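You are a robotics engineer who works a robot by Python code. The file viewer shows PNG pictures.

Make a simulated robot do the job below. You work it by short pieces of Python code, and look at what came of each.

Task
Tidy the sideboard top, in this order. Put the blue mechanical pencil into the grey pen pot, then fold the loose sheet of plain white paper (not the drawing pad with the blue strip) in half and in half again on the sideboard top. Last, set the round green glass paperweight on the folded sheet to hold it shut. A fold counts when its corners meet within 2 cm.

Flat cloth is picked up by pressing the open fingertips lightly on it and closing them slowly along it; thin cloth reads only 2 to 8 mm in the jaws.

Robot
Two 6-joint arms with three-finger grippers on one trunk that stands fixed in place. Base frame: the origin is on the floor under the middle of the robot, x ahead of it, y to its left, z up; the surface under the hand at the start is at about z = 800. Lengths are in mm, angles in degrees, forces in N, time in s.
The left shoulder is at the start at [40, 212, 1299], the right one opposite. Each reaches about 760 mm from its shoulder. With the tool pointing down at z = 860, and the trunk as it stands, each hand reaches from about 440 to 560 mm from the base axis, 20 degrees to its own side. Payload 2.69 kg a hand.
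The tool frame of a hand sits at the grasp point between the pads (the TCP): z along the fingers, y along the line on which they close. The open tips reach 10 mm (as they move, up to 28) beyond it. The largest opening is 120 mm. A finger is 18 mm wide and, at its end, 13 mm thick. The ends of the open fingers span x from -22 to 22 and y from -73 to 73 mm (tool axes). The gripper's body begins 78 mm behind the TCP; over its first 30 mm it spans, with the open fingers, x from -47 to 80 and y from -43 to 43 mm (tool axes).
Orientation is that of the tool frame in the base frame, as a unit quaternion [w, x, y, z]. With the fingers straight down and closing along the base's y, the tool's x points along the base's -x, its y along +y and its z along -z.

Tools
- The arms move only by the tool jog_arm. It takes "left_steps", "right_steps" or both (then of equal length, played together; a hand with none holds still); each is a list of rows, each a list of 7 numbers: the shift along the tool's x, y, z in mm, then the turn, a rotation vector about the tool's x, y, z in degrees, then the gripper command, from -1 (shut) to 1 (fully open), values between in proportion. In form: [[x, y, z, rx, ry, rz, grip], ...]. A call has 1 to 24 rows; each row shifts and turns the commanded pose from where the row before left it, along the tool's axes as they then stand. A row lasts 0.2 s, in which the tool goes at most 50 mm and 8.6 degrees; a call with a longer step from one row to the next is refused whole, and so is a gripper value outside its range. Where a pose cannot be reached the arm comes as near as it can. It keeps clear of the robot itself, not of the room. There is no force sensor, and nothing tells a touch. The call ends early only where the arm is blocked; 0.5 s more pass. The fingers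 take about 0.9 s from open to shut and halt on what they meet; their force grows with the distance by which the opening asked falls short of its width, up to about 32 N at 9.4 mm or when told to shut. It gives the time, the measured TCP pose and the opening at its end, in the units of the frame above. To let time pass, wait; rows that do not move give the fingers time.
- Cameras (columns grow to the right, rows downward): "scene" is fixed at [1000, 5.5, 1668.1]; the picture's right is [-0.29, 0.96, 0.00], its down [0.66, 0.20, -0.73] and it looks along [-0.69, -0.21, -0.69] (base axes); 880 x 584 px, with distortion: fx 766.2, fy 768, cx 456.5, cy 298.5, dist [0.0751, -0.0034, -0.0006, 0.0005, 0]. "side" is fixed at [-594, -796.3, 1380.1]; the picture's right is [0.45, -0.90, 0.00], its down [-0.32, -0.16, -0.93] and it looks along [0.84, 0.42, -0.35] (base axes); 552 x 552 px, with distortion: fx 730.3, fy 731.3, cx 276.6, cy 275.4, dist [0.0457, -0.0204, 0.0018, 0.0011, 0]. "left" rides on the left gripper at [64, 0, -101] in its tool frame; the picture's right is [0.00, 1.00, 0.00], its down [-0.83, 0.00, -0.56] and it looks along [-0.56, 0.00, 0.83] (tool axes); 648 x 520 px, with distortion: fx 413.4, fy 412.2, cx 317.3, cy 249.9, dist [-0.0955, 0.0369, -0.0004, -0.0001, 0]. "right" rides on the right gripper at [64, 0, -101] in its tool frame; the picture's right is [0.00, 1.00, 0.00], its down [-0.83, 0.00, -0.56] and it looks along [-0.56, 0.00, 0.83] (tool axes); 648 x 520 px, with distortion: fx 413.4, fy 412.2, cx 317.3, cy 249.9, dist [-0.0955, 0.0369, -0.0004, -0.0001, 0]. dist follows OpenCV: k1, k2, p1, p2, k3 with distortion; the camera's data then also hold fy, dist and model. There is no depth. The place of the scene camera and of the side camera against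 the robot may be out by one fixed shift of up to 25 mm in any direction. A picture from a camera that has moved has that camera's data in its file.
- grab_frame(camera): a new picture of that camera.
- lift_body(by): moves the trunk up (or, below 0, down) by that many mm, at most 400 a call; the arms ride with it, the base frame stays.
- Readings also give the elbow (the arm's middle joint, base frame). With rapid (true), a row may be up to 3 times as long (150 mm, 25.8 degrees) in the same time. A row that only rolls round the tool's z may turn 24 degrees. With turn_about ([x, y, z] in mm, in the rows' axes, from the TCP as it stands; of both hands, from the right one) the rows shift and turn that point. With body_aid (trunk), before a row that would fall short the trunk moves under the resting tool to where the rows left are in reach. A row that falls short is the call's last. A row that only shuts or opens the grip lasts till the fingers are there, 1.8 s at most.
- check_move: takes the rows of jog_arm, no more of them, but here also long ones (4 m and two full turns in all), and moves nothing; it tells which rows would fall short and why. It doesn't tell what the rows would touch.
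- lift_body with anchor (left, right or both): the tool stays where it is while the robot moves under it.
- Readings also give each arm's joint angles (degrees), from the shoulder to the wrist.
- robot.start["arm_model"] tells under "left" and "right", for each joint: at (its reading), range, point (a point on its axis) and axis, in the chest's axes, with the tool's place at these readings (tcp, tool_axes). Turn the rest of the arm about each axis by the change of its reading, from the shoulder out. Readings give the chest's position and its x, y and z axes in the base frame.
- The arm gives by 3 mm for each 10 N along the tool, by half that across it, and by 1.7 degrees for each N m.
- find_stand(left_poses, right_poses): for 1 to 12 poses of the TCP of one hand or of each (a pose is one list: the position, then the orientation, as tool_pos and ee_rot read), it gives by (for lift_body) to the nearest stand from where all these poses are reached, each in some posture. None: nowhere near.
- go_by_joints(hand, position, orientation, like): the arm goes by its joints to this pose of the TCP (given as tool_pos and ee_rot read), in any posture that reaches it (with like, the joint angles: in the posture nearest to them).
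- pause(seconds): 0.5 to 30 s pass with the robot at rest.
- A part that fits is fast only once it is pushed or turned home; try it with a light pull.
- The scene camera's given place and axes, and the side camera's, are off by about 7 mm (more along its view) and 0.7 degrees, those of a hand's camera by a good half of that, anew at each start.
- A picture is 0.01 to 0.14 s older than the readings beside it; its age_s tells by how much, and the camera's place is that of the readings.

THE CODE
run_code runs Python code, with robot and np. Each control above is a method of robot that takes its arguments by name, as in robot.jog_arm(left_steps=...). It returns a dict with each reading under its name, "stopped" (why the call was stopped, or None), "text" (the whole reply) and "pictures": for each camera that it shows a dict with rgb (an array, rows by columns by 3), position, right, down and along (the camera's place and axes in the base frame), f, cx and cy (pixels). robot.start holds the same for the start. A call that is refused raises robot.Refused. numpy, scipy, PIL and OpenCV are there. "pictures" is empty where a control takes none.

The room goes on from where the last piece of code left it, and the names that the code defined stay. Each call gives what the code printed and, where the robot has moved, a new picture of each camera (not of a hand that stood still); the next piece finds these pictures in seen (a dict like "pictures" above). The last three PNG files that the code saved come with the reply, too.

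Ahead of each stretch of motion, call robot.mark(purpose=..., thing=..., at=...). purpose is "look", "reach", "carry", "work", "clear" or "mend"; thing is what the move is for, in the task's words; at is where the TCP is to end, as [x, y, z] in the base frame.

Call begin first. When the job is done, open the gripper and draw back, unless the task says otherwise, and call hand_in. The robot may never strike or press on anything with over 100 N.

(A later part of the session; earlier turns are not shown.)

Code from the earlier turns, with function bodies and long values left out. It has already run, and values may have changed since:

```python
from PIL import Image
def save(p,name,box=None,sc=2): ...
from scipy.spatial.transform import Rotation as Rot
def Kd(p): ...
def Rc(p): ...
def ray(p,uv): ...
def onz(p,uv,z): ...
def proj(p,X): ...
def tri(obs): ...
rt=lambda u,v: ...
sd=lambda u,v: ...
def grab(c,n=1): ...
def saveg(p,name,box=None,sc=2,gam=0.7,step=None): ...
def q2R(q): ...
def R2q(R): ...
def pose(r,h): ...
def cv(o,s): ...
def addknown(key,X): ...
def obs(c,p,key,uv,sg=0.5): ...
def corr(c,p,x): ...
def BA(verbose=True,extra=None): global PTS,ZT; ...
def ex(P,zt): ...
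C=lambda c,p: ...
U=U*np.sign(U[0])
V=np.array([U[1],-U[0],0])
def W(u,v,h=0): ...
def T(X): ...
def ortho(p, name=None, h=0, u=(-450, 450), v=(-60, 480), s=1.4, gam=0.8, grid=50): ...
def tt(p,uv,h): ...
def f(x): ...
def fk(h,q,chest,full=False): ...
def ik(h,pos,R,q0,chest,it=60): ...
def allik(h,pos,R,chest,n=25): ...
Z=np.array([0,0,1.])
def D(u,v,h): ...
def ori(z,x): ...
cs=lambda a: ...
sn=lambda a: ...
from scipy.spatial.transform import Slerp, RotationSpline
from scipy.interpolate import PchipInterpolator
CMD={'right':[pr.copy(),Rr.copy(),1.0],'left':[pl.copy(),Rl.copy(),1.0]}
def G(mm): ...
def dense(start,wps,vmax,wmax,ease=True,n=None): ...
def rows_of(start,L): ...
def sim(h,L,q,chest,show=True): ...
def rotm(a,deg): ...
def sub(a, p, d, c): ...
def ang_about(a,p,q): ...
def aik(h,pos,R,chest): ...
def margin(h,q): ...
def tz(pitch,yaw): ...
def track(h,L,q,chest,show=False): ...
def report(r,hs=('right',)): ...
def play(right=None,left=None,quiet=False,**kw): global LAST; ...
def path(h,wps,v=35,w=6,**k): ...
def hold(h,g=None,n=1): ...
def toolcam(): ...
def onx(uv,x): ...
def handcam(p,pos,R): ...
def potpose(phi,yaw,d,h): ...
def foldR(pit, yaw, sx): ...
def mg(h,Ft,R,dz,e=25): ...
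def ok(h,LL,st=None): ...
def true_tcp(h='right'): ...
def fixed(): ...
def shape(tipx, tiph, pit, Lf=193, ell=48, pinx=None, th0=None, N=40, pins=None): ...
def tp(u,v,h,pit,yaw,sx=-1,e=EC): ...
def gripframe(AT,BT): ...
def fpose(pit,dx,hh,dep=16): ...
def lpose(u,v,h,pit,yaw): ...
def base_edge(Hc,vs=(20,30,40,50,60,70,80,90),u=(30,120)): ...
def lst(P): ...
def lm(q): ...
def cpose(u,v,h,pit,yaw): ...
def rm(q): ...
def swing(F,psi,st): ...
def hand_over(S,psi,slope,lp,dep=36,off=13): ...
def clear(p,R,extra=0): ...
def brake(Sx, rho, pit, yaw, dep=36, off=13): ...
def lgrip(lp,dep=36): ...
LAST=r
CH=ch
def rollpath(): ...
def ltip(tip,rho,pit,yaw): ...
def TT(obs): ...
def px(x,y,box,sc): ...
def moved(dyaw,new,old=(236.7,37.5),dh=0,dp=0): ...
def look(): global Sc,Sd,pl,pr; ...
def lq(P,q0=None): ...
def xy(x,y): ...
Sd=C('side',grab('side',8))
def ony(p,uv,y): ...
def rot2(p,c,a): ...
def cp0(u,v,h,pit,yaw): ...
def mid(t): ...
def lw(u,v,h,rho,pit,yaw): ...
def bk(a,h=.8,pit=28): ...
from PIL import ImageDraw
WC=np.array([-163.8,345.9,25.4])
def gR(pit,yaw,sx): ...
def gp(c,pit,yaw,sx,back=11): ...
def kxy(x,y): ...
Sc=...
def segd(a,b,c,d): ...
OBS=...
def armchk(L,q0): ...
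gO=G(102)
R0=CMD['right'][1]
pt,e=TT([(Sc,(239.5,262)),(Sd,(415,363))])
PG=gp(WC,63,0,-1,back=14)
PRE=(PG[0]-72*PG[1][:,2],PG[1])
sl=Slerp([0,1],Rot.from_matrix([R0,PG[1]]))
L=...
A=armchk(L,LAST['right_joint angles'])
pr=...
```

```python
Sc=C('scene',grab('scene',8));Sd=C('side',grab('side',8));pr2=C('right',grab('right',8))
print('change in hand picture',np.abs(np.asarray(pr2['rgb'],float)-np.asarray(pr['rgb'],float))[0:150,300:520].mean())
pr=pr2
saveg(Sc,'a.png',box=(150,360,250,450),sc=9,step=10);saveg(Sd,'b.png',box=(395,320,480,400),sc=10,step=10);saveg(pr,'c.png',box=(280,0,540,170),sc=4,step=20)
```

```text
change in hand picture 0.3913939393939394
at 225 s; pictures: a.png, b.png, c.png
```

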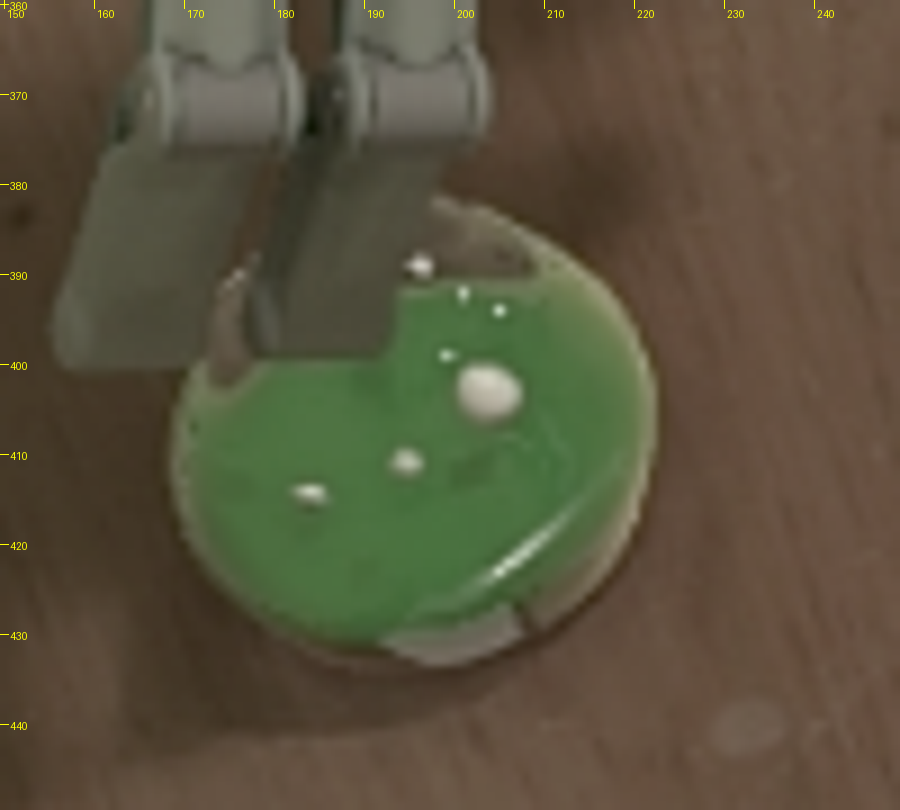

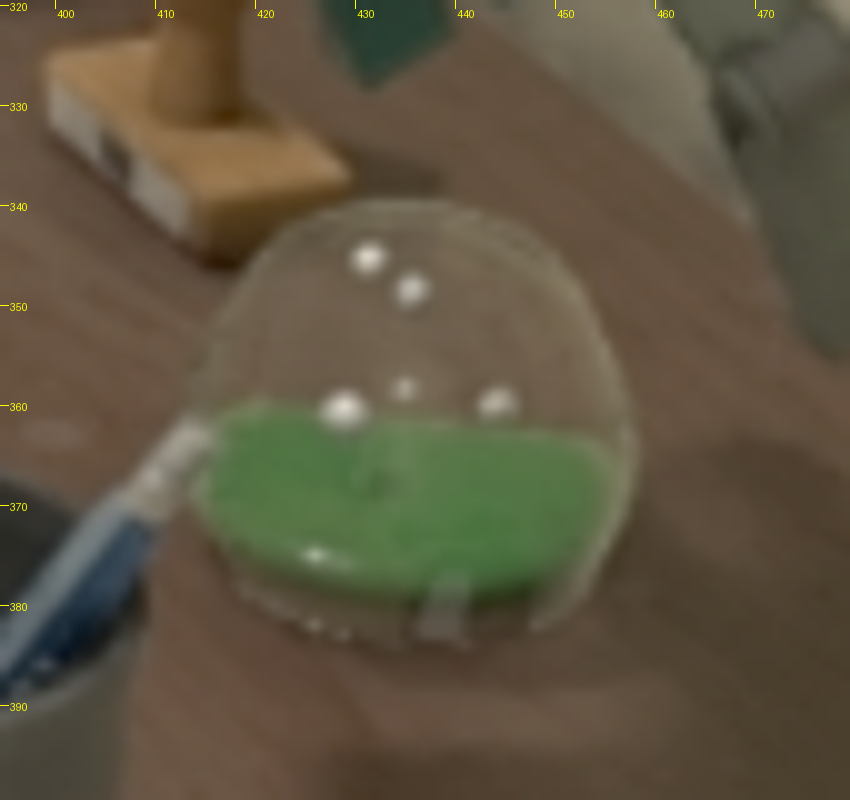

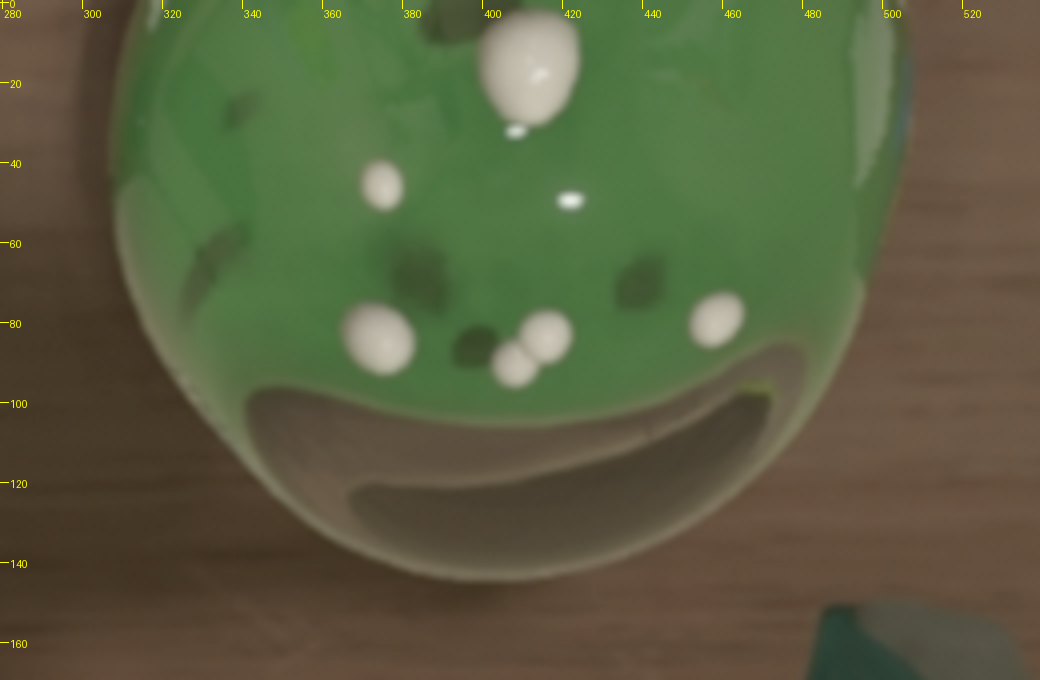

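```python
from scipy.optimize import least_squares
obs=[(Sc,px(*q,(150,360),9)) for q in [(170,460),(200,560),(290,640),(440,667),(560,615),(635,510),(657,400),(615,290),(520,220),(440,197)]]
obs+=[(Sd,px(*q,(395,320),10)) for q in [(400,197),(300,225),(225,310),(190,410),(240,585),(560,620),(620,530),(637,430),(585,290),(500,220)]]
obs+=[(pr,px(*q,(280,0),4)) for q in [(135,5),(110,150),(125,270),(190,395),(290,505),(400,568),(500,581),(640,550),(780,450),(865,300),(912,130),(908,10)]]
RY=[ray(p,uv) for p,uv in obs]
def res(x,sel): return [np.linalg.norm(np.cross(W(*x[:3])-o,v))-x[3] for (o,v),s in zip(RY,sel) if s]
r=least_squares(res,[-130,305,25,35],args=([1]*32,));print(r.x.round(1),np.round(r.fun,1))
r2=least_squares(lambda x:res([*x,25.4,35.3],[0]*20+[1]*12),[-130,305]);print(r2.x.round(1),np.round(r2.fun,1))
r3=least_squares(lambda x:res([*x,35.3],[0]*20+[1]*12),[-130,305,25]);print(r3.x.round(1),np.round(r3.fun,1))
r4=least_squares(lambda x:res([*x,25.4,35.3],[1]*20+[0]*12),[-130,305]);print(r4.x.round(1))
```

```text
[-131.8  296.4   26.5   35.4] [-1.2 -1.1 -1.1  0.1  0.4 -0.2  0.7  1.   0.6  1.2  0.6 -0.2 -2.3 -1.7  1.3  2.7  0.9  0.1 -0.1  0.4 -1.1 -1.2 -1.3 -1.9 -0.8  0.9  1.4  1.5  1.
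 -0.5 -0.3 -0. ]
[-130.5  298.5] [ 0.7  0.2 -0.2 -1.3 -0.8  0.5  0.8  0.7  0.2 -1.1 -0.4  0.2]
[-130.5  298.6   25.3] [ 0.7  0.3 -0.2 -1.3 -0.8  0.5  0.8  0.7  0.2 -1.1 -0.3  0.2]
[-133.2  296. ]
at 225 s; pictures: none, as the robot has not moved
```

```python
WC=np.array([-131,298,25.5])
PG=gp(WC,63,0,-1,back=14);zz=PG[1][:,2]
L=path('right',[(PG[0]-62*zz+D(-3,6,3),PG[1],gO),(PG[0]-30*zz,PG[1],gO),(*PG,gO)],v=17,w=6)
def fsd(p,R,g=102):
    c=R.T@(W(*WC)-p);d=[]
    for lo,hi in (((-22,g/2,-25),(22,g/2+13,19)),((-9,-g/2-13,-25),(9,-g/2,19))):
        d.append(np.linalg.norm(c-np.clip(c,lo,hi))-35.4)
    return round(min(d),1)
print(len(L),[fsd(p,R) for p,R,g in L],ok('right',L));A=armchk(L,LAST['right_joint angles']);print(A[-1])
if ok('right',L)[0] and min(fsd(p,R) for p,R,g in L)>8:
    robot.mark(purpose='reach',thing='round green glass paperweight',at=[float(a) for a in PG[0]])
    play(right=L+[(*PG,G(84)),(*PG,G(72)),(*PG,G(56)),(*PG,G(56))])
    look();saveg(pr,'a.png',sc=1.5,gam=.7);saveg(Sc,'b.png',box=(120,320,280,460),sc=6,step=20)
```

```text
9 [np.float64(21.1), np.float64(30.8), np.float64(37.6), np.float64(38.7), np.float64(30.9), np.float64(21.9), np.float64(17.0), np.float64(15.6), np.float64(15.6)] (True, 'every row is in reach')
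([29, 45, 78, 26, -88, 34], 15, {'pot': 29, 'pencil': 77, 'stamp': 40, 'lamp': 308}, 'E', [-253.0, -6.0, 172.0], 'tcp', [-131.0, 292.0, 38.0])
right t 229.5 uvh [-130.4  292.5   40.6] err(uvh) [0.6 0.9 2.6] rot err [-0.1 -0.2 -0.1] gap 56.1 q [29.0, 45.2, 0.0, 78.1, 25.8, -87.8, 33.6] stopped None
at 230 s; pictures: scene, right, side, a.png, b.png
```

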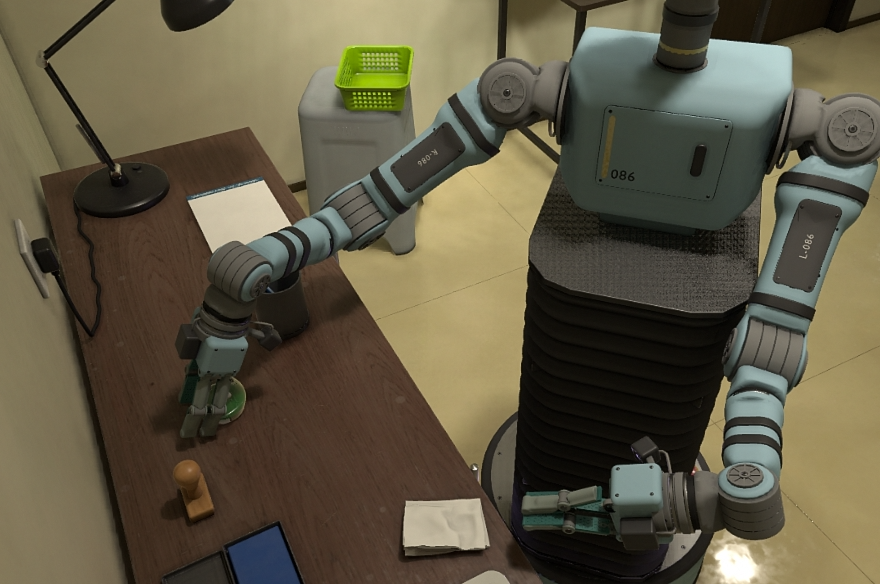

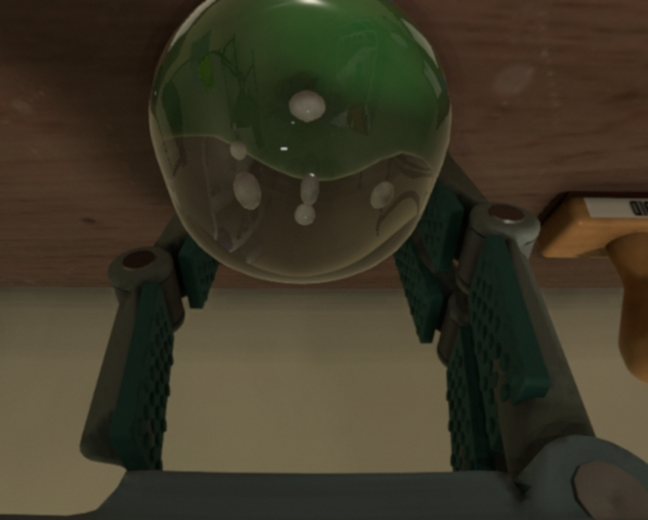

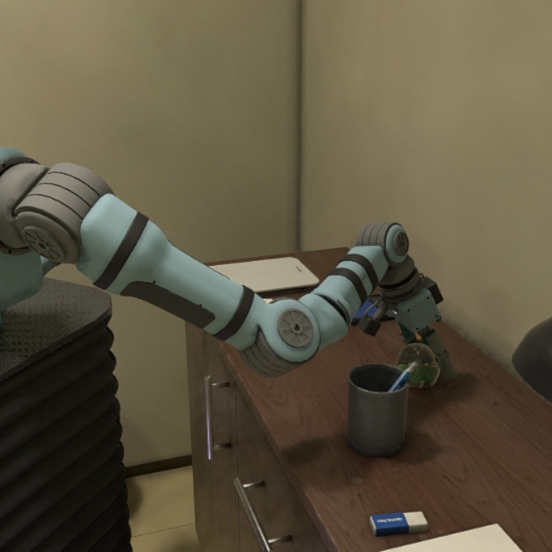

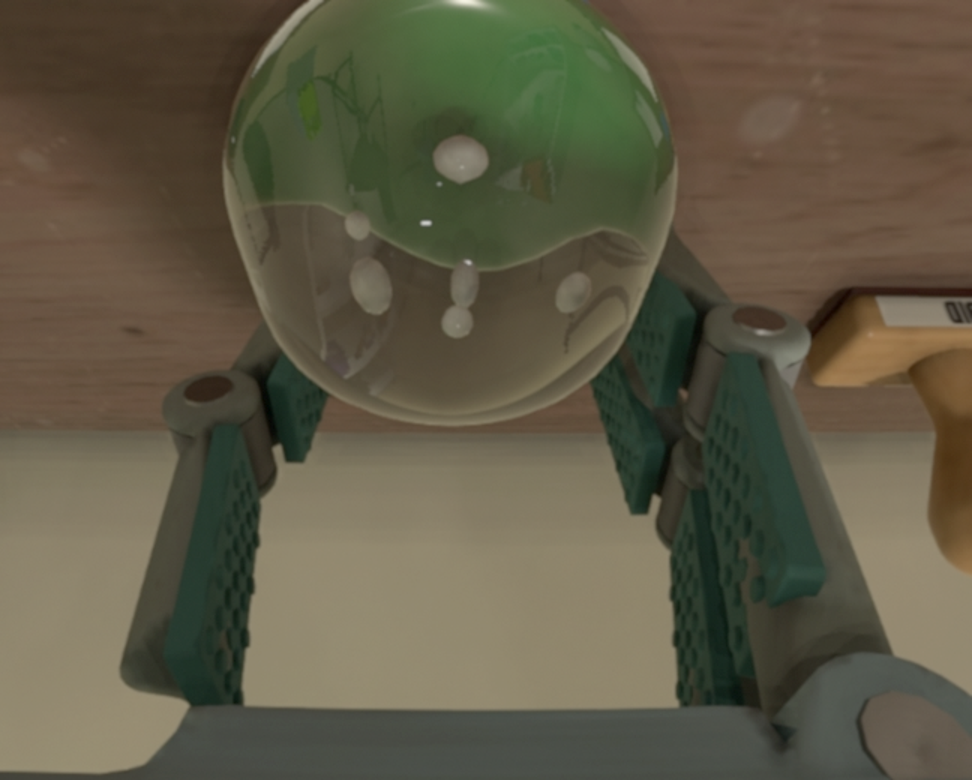

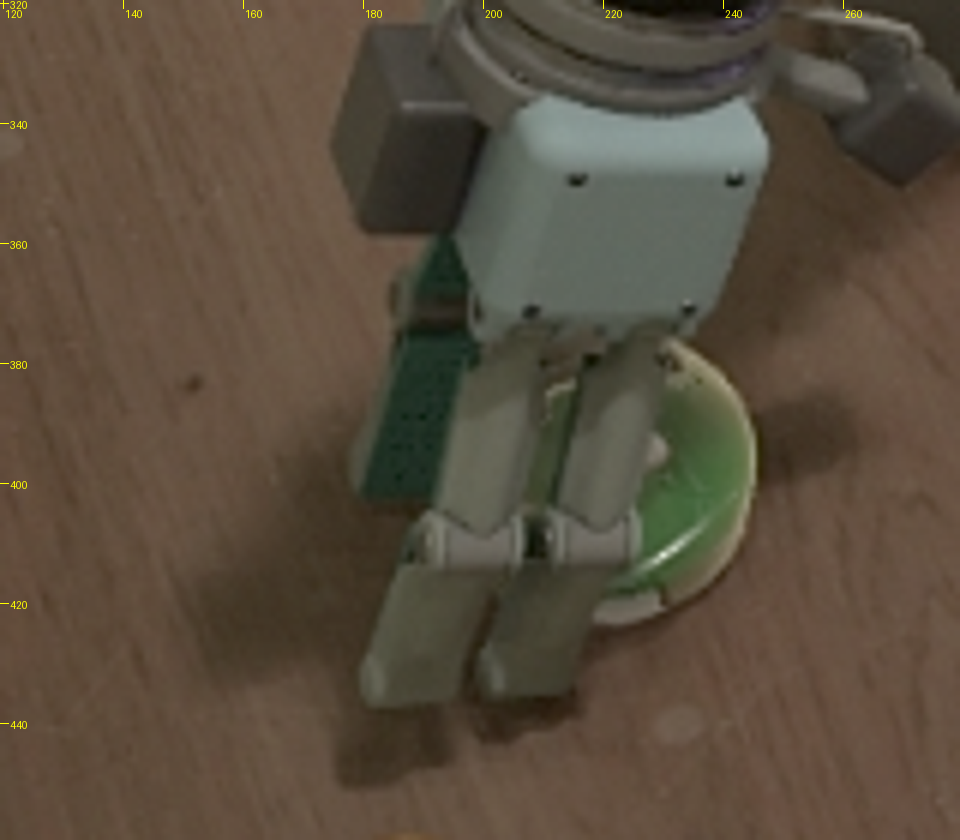

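```python
print(LAST['text'])
pr=C('right',grab('right',10));Sd=C('side',grab('side',10));Sc=C('scene',grab('scene',10))
saveg(pr,'a.png',box=(120,0,480,300),sc=2.9,step=20,gam=.55)
saveg(Sd,'b.png',box=(385,325,470,400),sc=11,step=10,gam=.6)
pl=C('left',grab('left',10));print(proj(pl,W(-135,264,25)))
saveg(pl,'c.png',sc=1.5,step=50,gam=.6)
```

```text
time: 229.5
left_tool_pos: [510.0, -46.5, 876.7]
left_ee_rot: [0.037, -0.049, 0.813, -0.579]
left_finger_gap: 0.0
left_joint angles: [39.0, -7.0, 0.0, 62.4, 63.5, -84.2, 14.1]
left_elbow: [245.1, 180.0, 929.5]
right_tool_pos: [461.4, -545.4, 837.9]
right_ee_rot: [0.217, 0.373, 0.897, -0.09]
right_finger_gap: 56.1
right_joint angles: [29.0, 45.2, 0.0, 78.1, 25.8, -87.8, 33.6]
right_elbow: [164.6, -418.8, 970.5]
right joints allow a turn about the tool's z of: [140.0, -200.0]
trunk travel left (down, up): [-265.0, 232.0]
chest position: [0.4, -0.4, 1136.9]
chest axes: [[1.0, -0.0001, -0.0003], [0.0001, 1.0, -0.0001], [0.0003, 0.0001, 1.0]]
[[217.3 -85.1]]
at 230 s; pictures: a.png, b.png, c.png
```

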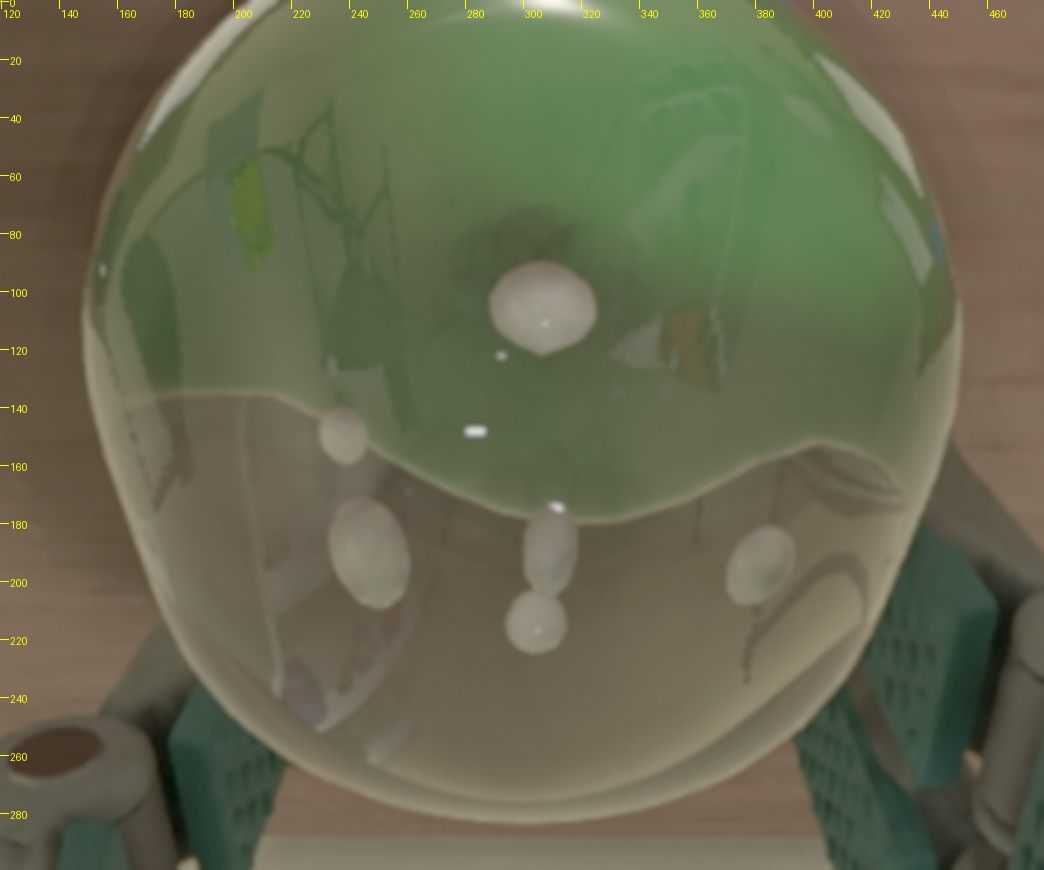

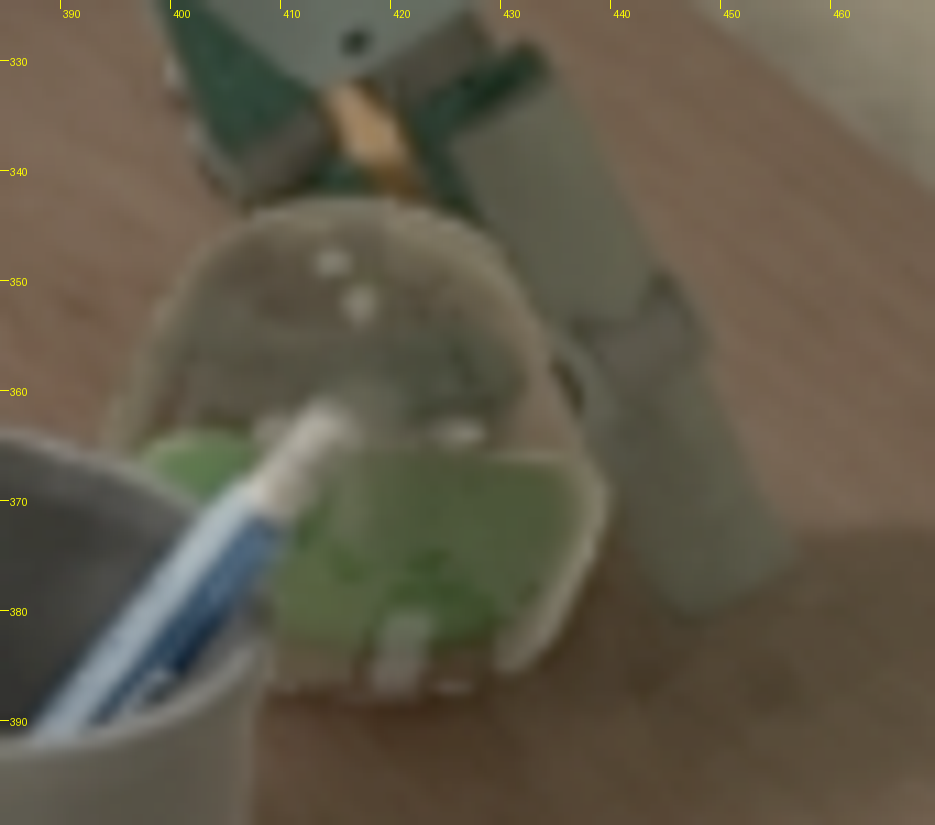

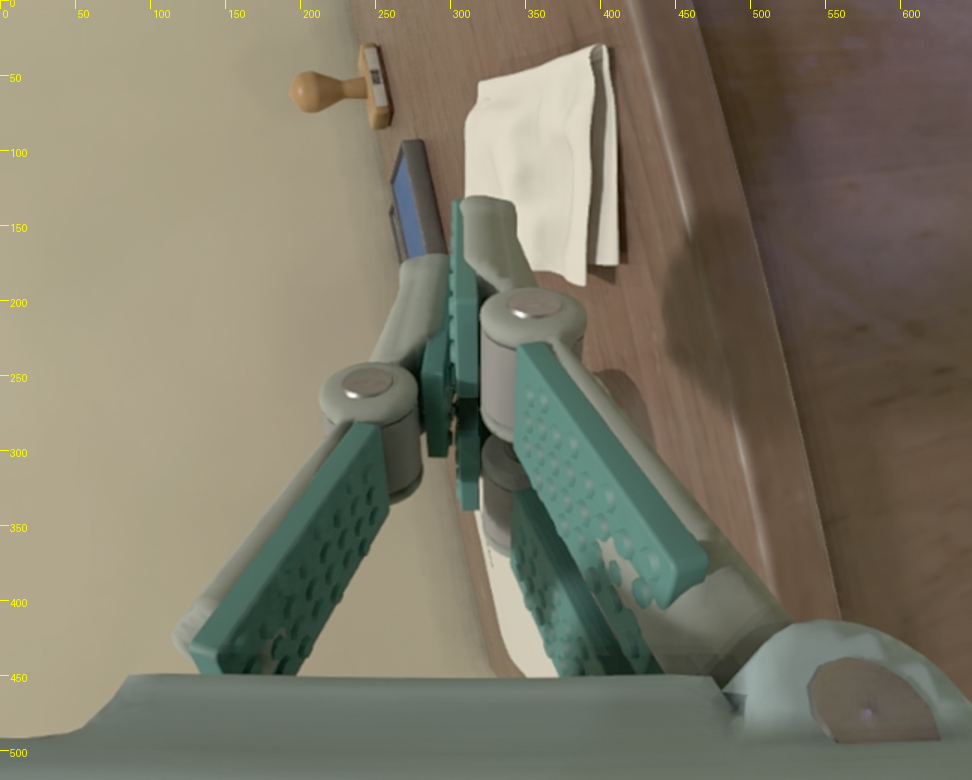

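```python
ob2=[(pr,px(*q,(120,0),2.9)) for q in [(240,2),(175,75),(130,150),(95,240),(83,330),(95,420),(125,520),(160,615),(205,700),(270,760),(350,798),(440,817),(530,823),(620,815),(710,790),(790,740),(850,670),(895,580),(930,490),(955,410),(962,330),(945,230),(915,145),(860,70),(790,2)]]
ob2+=[(Sd,px(*q,(385,325),11)) for q in [(110,430),(135,350),(175,275),(240,215),(340,198),(430,210),(495,250),(540,330),(580,410),(608,490),(590,570),(555,640),(510,675),(400,698),(290,690)]]
RY2=[(T(o),np.array([v@U,v@V,v[2]])) for o,v in (ray(p,uv) for p,uv in ob2)]
RY1=[(T(o),np.array([v@U,v@V,v[2]])) for o,v in RY]
kn=np.array([0,.12,.25,.4,.6,.8,.92,1.])
def prof(x,n=120):
    t=np.linspace(0,1,n);return 1+t*(x[0]-1),PchipInterpolator(kn,x[1:9])(t)
def gapf(c,hh,rr,o,v):
    t=(hh-o[2])/v[2];P=o[:2]+t[:,None]*v[:2];d=np.linalg.norm(P-c,axis=1)-rr;i=d.argmin()
    n=(P[i]-c)/np.linalg.norm(P[i]-c);return d[i]/np.sqrt(1+(n@v[:2]/v[2])**2)
def res(x):
    hh,rr=prof(x);r=[gapf(x[9:11]+(x[13:15] if i>=25 else 0),hh,rr,*R_)*(1 if i<25 else .5) for i,R_ in enumerate(RY2)]
    r+=[gapf(x[11:13]+(x[13:15] if i<20 else 0),hh,rr,*R_)*(.5 if i<20 else 1) for i,R_ in enumerate(RY1)]
    return np.r_[r,.2*x[13:15],.03*np.diff(np.diff(x[1:9])/np.diff(kn))/10]
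x0_=np.r_[60,27,33,36,35,31,23,14,3,-135,264,-131,298,0,0];r=least_squares(res,x0_);print(r.x.round(1),np.abs(r.fun).max().round(1),r.fun.std().round(2))
hh,rr=prof(r.x);print(np.c_[hh,rr][::6].round(1).tolist());print('widest',hh[rr.argmax()],rr.max())
```

```text
[  57.3   24.2   30.7   32.6   34.9   33.4   27.9   24.7   20.6 -134.4  264.2 -131.1  297.2   -1.9   -2. ] 1.4 0.45
[[1.0, 24.2], [3.8, 27.6], [6.7, 30.1], [9.5, 31.3], [12.4, 32.0], [15.2, 32.7], [18.0, 33.6], [20.9, 34.5], [23.7, 34.9], [26.6, 34.7], [29.4, 34.4], [32.2, 33.9], [35.1, 33.4], [37.9, 32.4], [40.8, 30.9], [43.6, 29.2], [46.4, 27.8], [49.3, 26.5], [52.1, 25.1], [55.0, 23.0]]
widest 23.716333404866663 34.85069673742637
at 230 s; pictures: none, as the robot has not moved
```

```python
WC=np.array([-134.4,264.2,24.5])
PG=gp(WC,68,0,-1,back=14.5);PG=(PG[0]-D(.3,.9,0),PG[1]);print(T(PG[0]))
g96=G(96);c_=CMD['right']
L=[(c_[0]+.5*Z,c_[1],G(76)),(c_[0]+D(-1,-1,1),c_[1],g96)]
L+=dense(L[-1],[(*PG,g96)],9,3)
print(len(L),ok('right',L),[fsd(p,R,96) for p,R,g in L]);print(armchk(L,LAST['right_joint angles'])[-1])
robot.mark(purpose='mend',thing='round green glass paperweight',at=[float(a) for a in PG[0]])
play(right=L)
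def showw(name,c):
    saveg(pr,name,sc=1.6,step=50,gam=.6);im=Image.open(name);d=ImageDraw.Draw(im)
    for h_,r_ in zip(hh[::12],rr[::12]):
        for a in range(0,360,6):
            q=np.ravel(proj(pr,W(c[0]+r_*cs(a),c[1]+r_*sn(a),h_)));X,Y=(q+.5)*1.6;d.point([X,Y],fill=(255,0,0))
    im.save(name)
look();showw('a.png',WC);saveg(Sc,'b.png',box=(140,320,300,460),sc=6,step=20);saveg(Sd,'c.png',box=(375,315,470,400),sc=10,step=10,gam=.6)
```

```text
[-134.7  257.9   37.9]
8 (True, 'every row is in reach') [np.float64(14.2), np.float64(14.9), np.float64(13.9), np.float64(12.4), np.float64(11.9), np.float64(12.2), np.float64(12.5), np.float64(12.3)]
([25, 48, 85, 32, -94, 38], 17, {'pot': 31, 'pencil': 79, 'stamp': 57, 'lamp': 292}, 'E', [-271.0, -10.0, 173.0], 'tcp', [-135.0, 258.0, 38.0])
right t 232.4 uvh [-134.7  257.8   39.2] err(uvh) [-0.  -0.1  1.2] rot err [-0.1  0.  -0.2] gap 95.7 q [25.1, 48.0, 0.0, 84.8, 32.1, -94.5, 37.7] stopped None
at 232 s; pictures: scene, right, side, a.png, b.png, c.png
```

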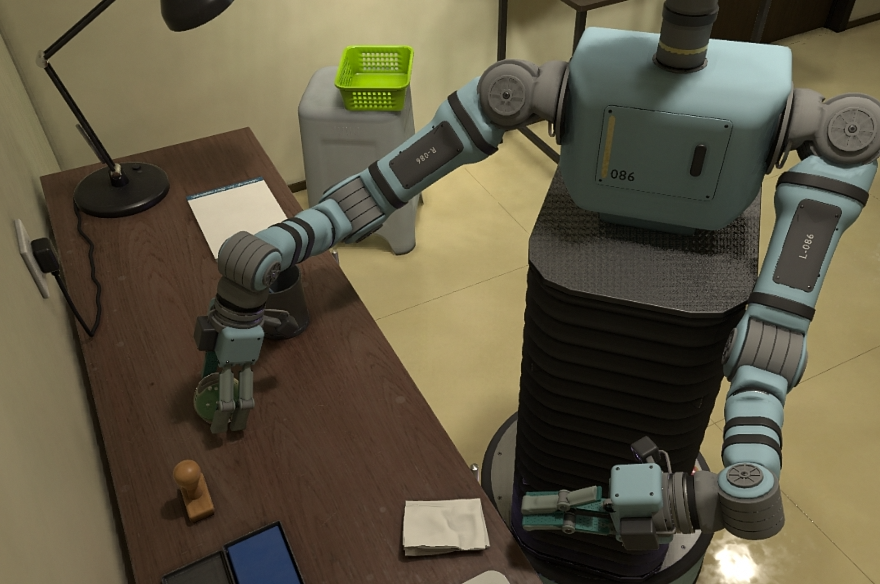

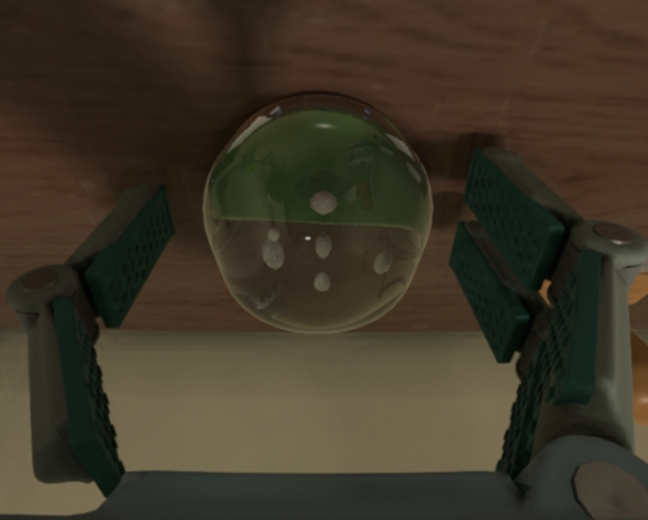

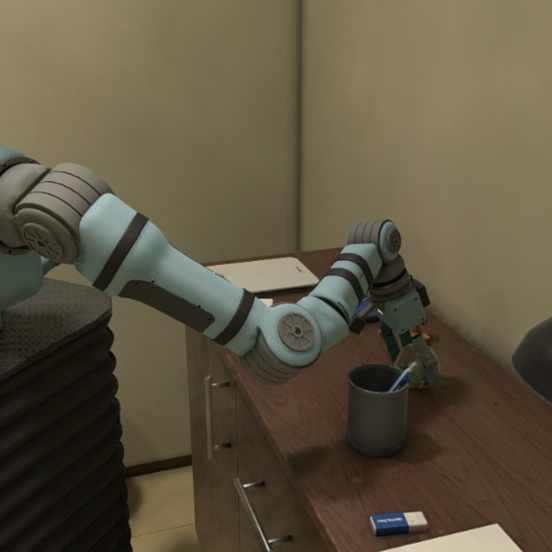

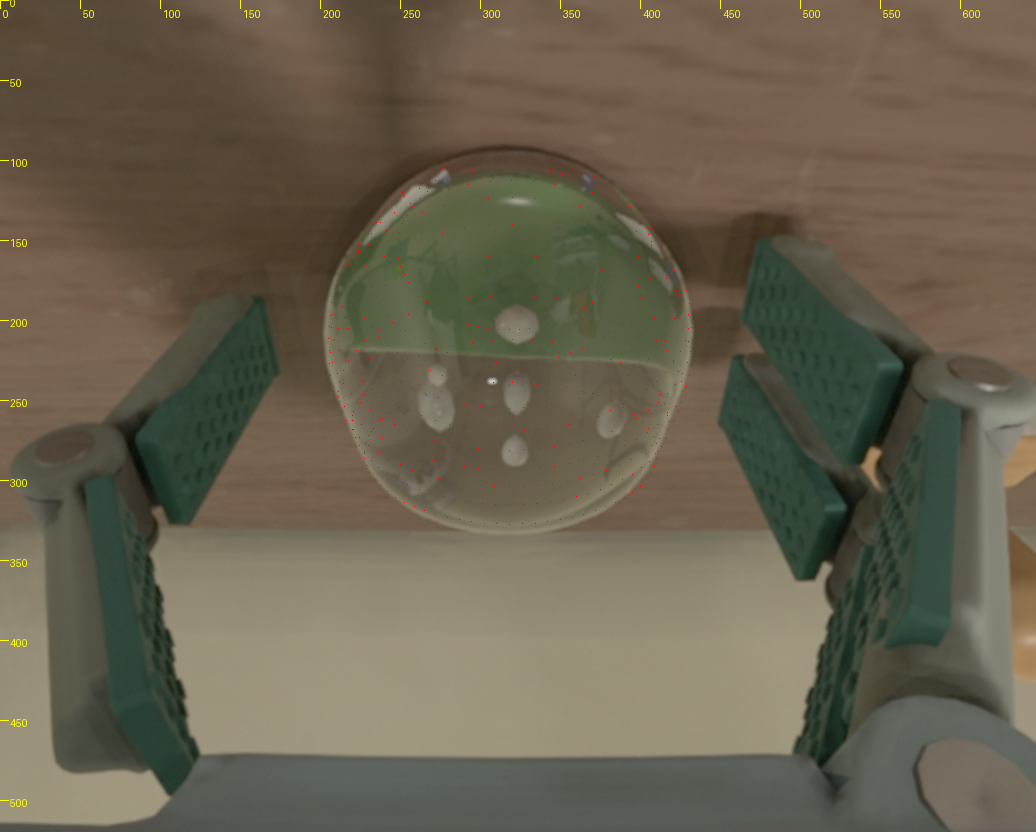

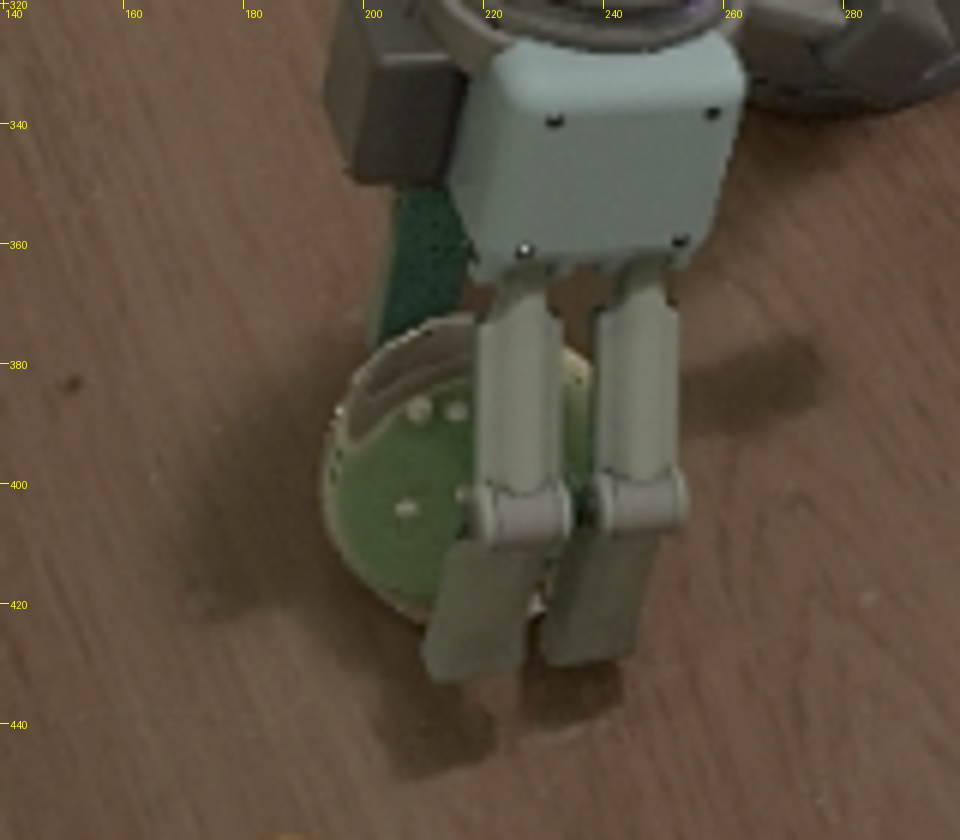

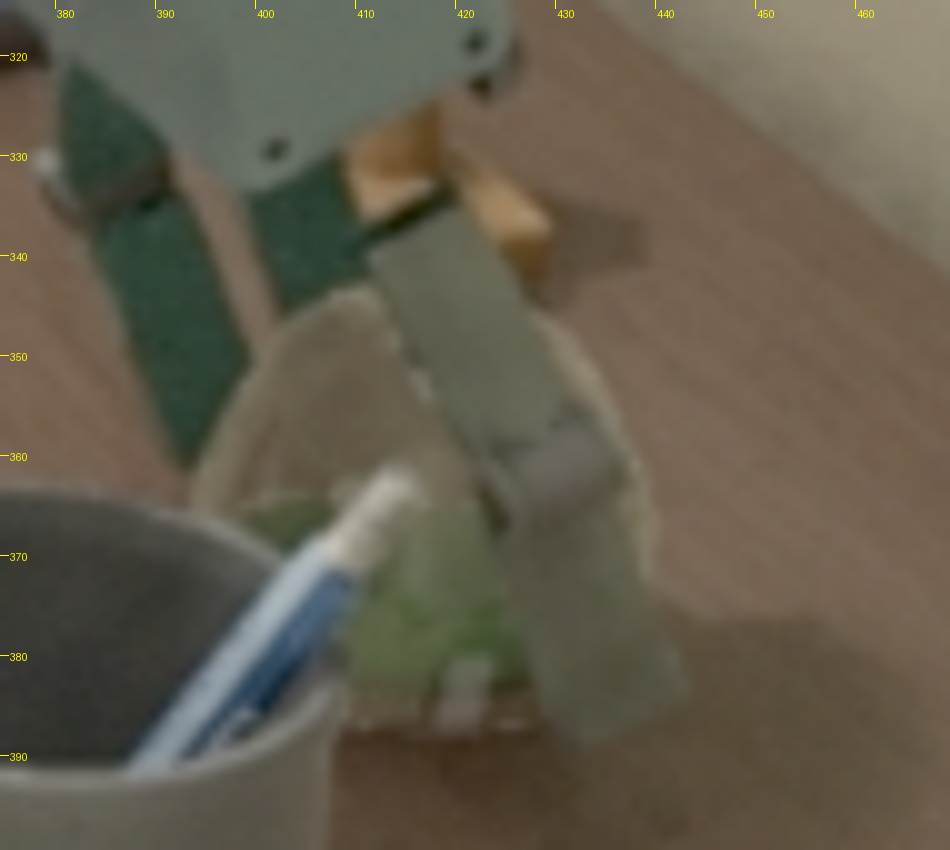

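```python
ob3=[(pr,px(*q,(0,0),1.6)) for q in [(510,149),(450,162),(395,200),(350,255),(328,300),(324,335),(332,385),(355,440),(390,490),(440,522),(510,534),(580,520),(630,488),(665,435),(686,380),(692,335),(685,285),(660,235),(620,192),(570,160)]]
RY3=[(T(o),np.array([v@U,v@V,v[2]])) for o,v in (ray(p,uv) for p,uv in ob3)]
def res3(x):
    hh,rr=prof(x);return np.r_[res(x[:15]),[1.5*gapf(x[9:11]+x[15:17],hh,rr,*R_) for R_ in RY3],.3*x[15:17]]
r=least_squares(res3,np.r_[r.x[:15],0,0]);print(r.x.round(1),r.fun.std().round(2));hh,rr=prof(r.x);print(np.c_[hh,rr][::8].round(1).tolist(),hh[rr.argmax()])
p_,R_=pose(LAST,'right');cw=np.r_[r.x[9:11]+r.x[15:17],hh[rr.argmax()]];print('widest centre in tool',R_.T@(W(*cw)-p_))
def tool_y(uv,y):
    o,v=ray(pr,uv);o=R_.T@(o-p_);v=R_.T@v;return (o+v*(y-o[1])/v[1]).round(1)
for q,y in [((263,297),-47.9),((278,372),-47.9),((190,523),-47.9),((160,445),-47.9),((757,238),47.9),((742,317),47.9),((734,356),47.9),((718,425),47.9)]: print(tool_y(px(*q,(0,0),1.6),y))
```

```text
[  56.7   26.2   29.6   32.4   34.8   33.4   28.2   24.7   20.8 -134.4  264.4 -131.1  297.5   -1.6   -2.    -0.3   -1.7] 0.5
[[1.0, 26.2], [4.7, 28.2], [8.5, 30.0], [12.2, 31.5], [16.0, 32.8], [19.7, 34.1], [23.5, 34.8], [27.2, 34.6], [31.0, 34.1], [34.7, 33.4], [38.4, 32.0], [42.2, 30.0], [45.9, 28.0], [49.7, 26.2], [53.4, 23.8]] 23.46323349314904
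widest centre in tool [ 1.4  0.1 16.4]
[  8.2 -47.9  18.8]
[ -8.7 -47.9  18.3]
[ -6.8 -47.9 -28.1]
[  8.3 -47.9 -28.3]
[19.1 47.9 23. ]
[ 2.5 47.9 22. ]
[-6.6 47.9 21.7]
[-24.9  47.9  21.9]
at 232 s; pictures: none, as the robot has not moved
```

```python
PG=(PG[0]+D(0,-.6,-1.5),PG[1])
robot.mark(purpose='reach',thing='round green glass paperweight',at=[float(a) for a in PG[0]])
play(right=[(*PG,G(g)) for g in (86,78,73,69,64,59,59)])
look();showw('a.png',cw);saveg(Sc,'b.png',box=(140,320,300,460),sc=6,step=20)
```

```text
right t 234.6 uvh [-134.9  257.3   38.3] err(uvh) [-0.2  0.   1.8] rot err [0. 0. 0.] gap 69.1 q [25.2, 47.7, 0.0, 84.6, 31.8, -94.5, 37.6] stopped None
at 235 s; pictures: scene, right, side, a.png, b.png
```

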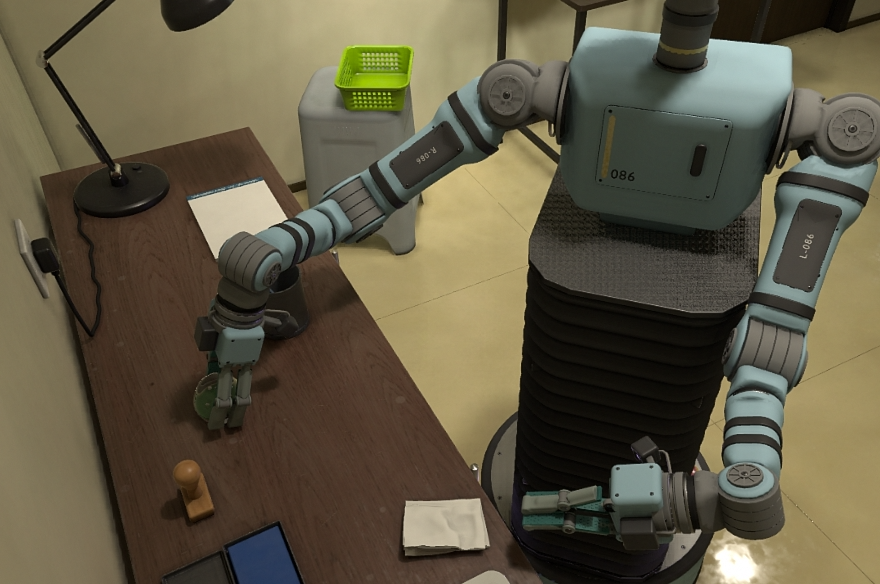

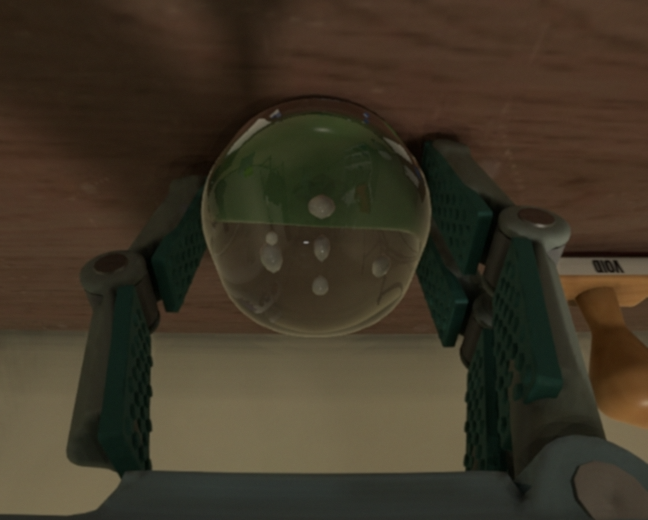

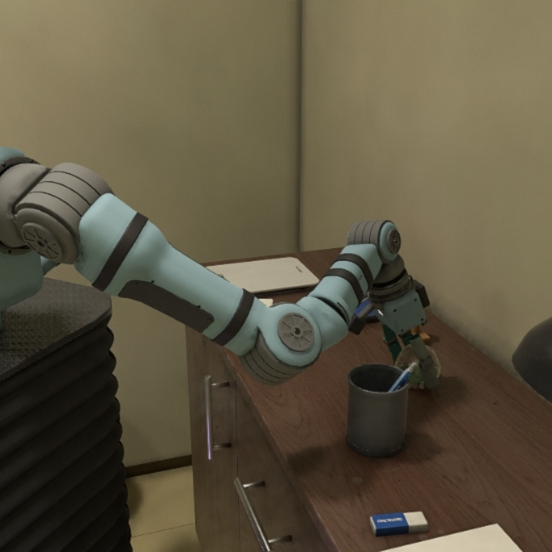

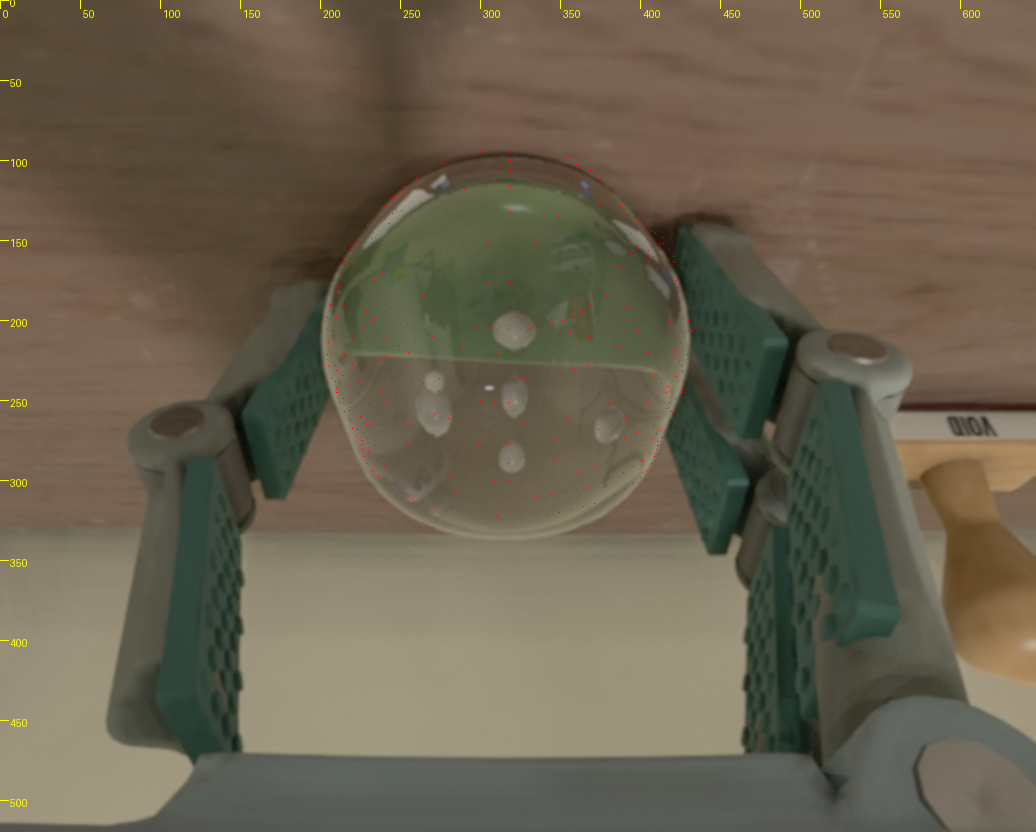

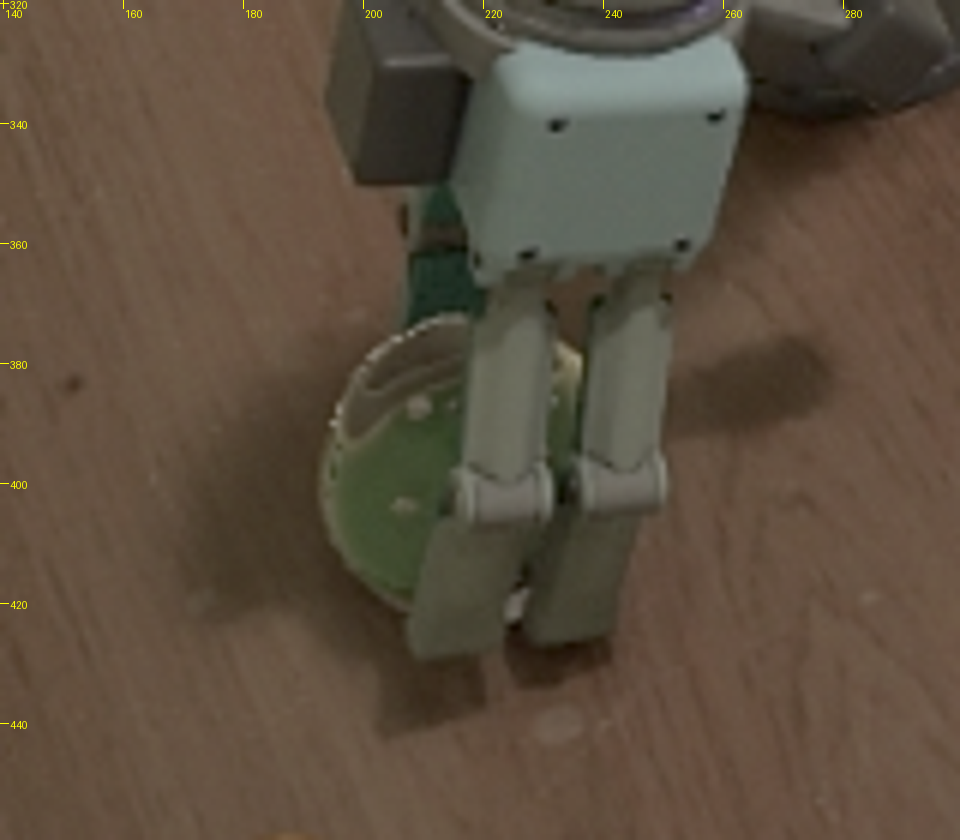

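```python
gW=G(58)
offw=PG[1].T@(W(cw[0],cw[1],0)-PG[0])   # the weight's foot in the tool frame
def wp(u,v,h,yaw,pit=68):
    R=gR(pit,yaw,-1);return (W(u,v,h)-R@offw,R)
print(offw,T(wp(cw[0],cw[1],0,0)[0]))
PLACE=wp(186,70.5,4,66)
Lall=path('right',[(*wp(-131,261,22,1),gW),(*wp(-85,238,42,8),gW),(*wp(60,150,48,38),gW),(*wp(160,84,46,61),gW),(*wp(184,70.5,38,66),gW)],v=26,w=6)
A=armchk(Lall,LAST['right_joint angles']);print(len(Lall),ok('right',Lall),min(min(a[2].values()) for a in A),min(a[1] for a in A),A[-1])
print(armchk([(*PLACE,0)],[39,-4,0,88,1,-107,-12]))
L=path('right',[(*wp(-132,262,18,.5),gW)],n=3)
robot.mark(purpose='carry',thing='round green glass paperweight',at=[float(a) for a in PLACE[0]])
pr0=pr
play(right=L)
look();print('change',np.abs(np.asarray(pr['rgb'],float)-np.asarray(pr0['rgb'],float))[150:320,230:400].mean())
saveg(pr,'a.png',sc=1.6,step=50,gam=.6)
```

```text
[ 8.6  0.1 35.8] [-134.7  257.3   36.4]
Traceback (most recent call last):
  File "code133", line 9, in <module>
    A=armchk(Lall,LAST['right_joint angles']);print(len(Lall),ok('right',Lall),min(min(a[2].values()) for a in A),min(a[1] for a in A),A[-1])
                                                                               ~~~^^^^^^^^^^^^^^^^^^^^^^^^^^^^^^^
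  File "code133", line 9, in <genexpr>
    A=armchk(Lall,LAST['right_joint angles']);print(len(Lall),ok('right',Lall),min(min(a[2].values()) for a in A),min(a[1] for a in A),A[-1])
                                                                                       ~^^^
TypeError: 'NoneType' object is not subscriptable
at 235 s; pictures: scene, side
```

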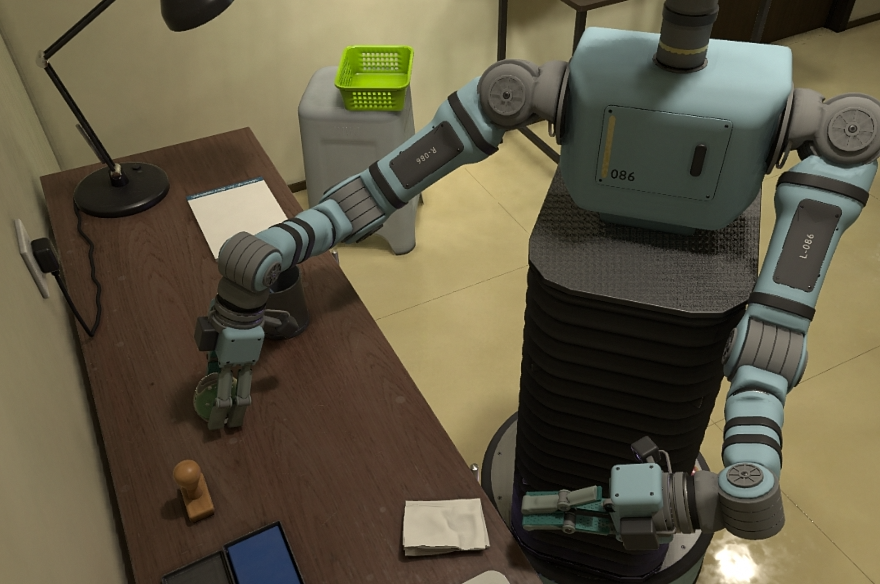

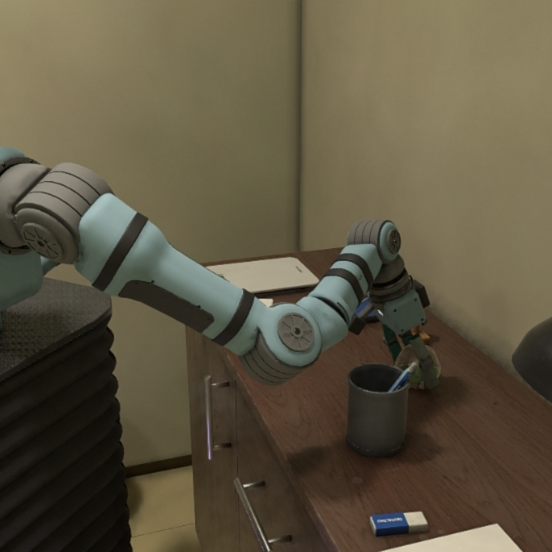

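```python
CHs=CH.copy()
for by in (30,45):
    CH=CHs+by*Z
    st=[CMD['right'][0]+by*Z,CMD['right'][1],gW]
    Lall=dense(st,[(*wp(-85,243,44,8),gW),(*wp(60,165,44,38),gW),(*wp(160,88,43,61),gW),(*wp(184,70.5,37,66),gW),(*PLACE,gW)],26,6)
    A=armchk(Lall,LAST['right_joint angles']);print(by,[a and (a[0][4],a[1]) for a in A],min(min(a[2].values()) for a in A if a))
CH=CHs
```

```text
30 [(-96, 17), (-99, 16), (-101, 14), (-102, 13), (-103, 12), (-104, 11), (-105, 10), (-106, 9), (-107, 8), (-108, 7), (-108, 7), (-109, 6), (-109, 6), (-109, 6), (-108, 7), (-106, 9), (-103, 11), (-101, 10)] 26
45 [(-95, 17), (-97, 18), (-98, 17), (-100, 15), (-101, 14), (-102, 13), (-103, 12), (-104, 11), (-105, 10), (-105, 10), (-106, 9), (-106, 9), (-106, 9), (-106, 9), (-104, 11), (-100, 10), (-98, 10)] 26
at 235 s; pictures: none, as the robot has not moved
```

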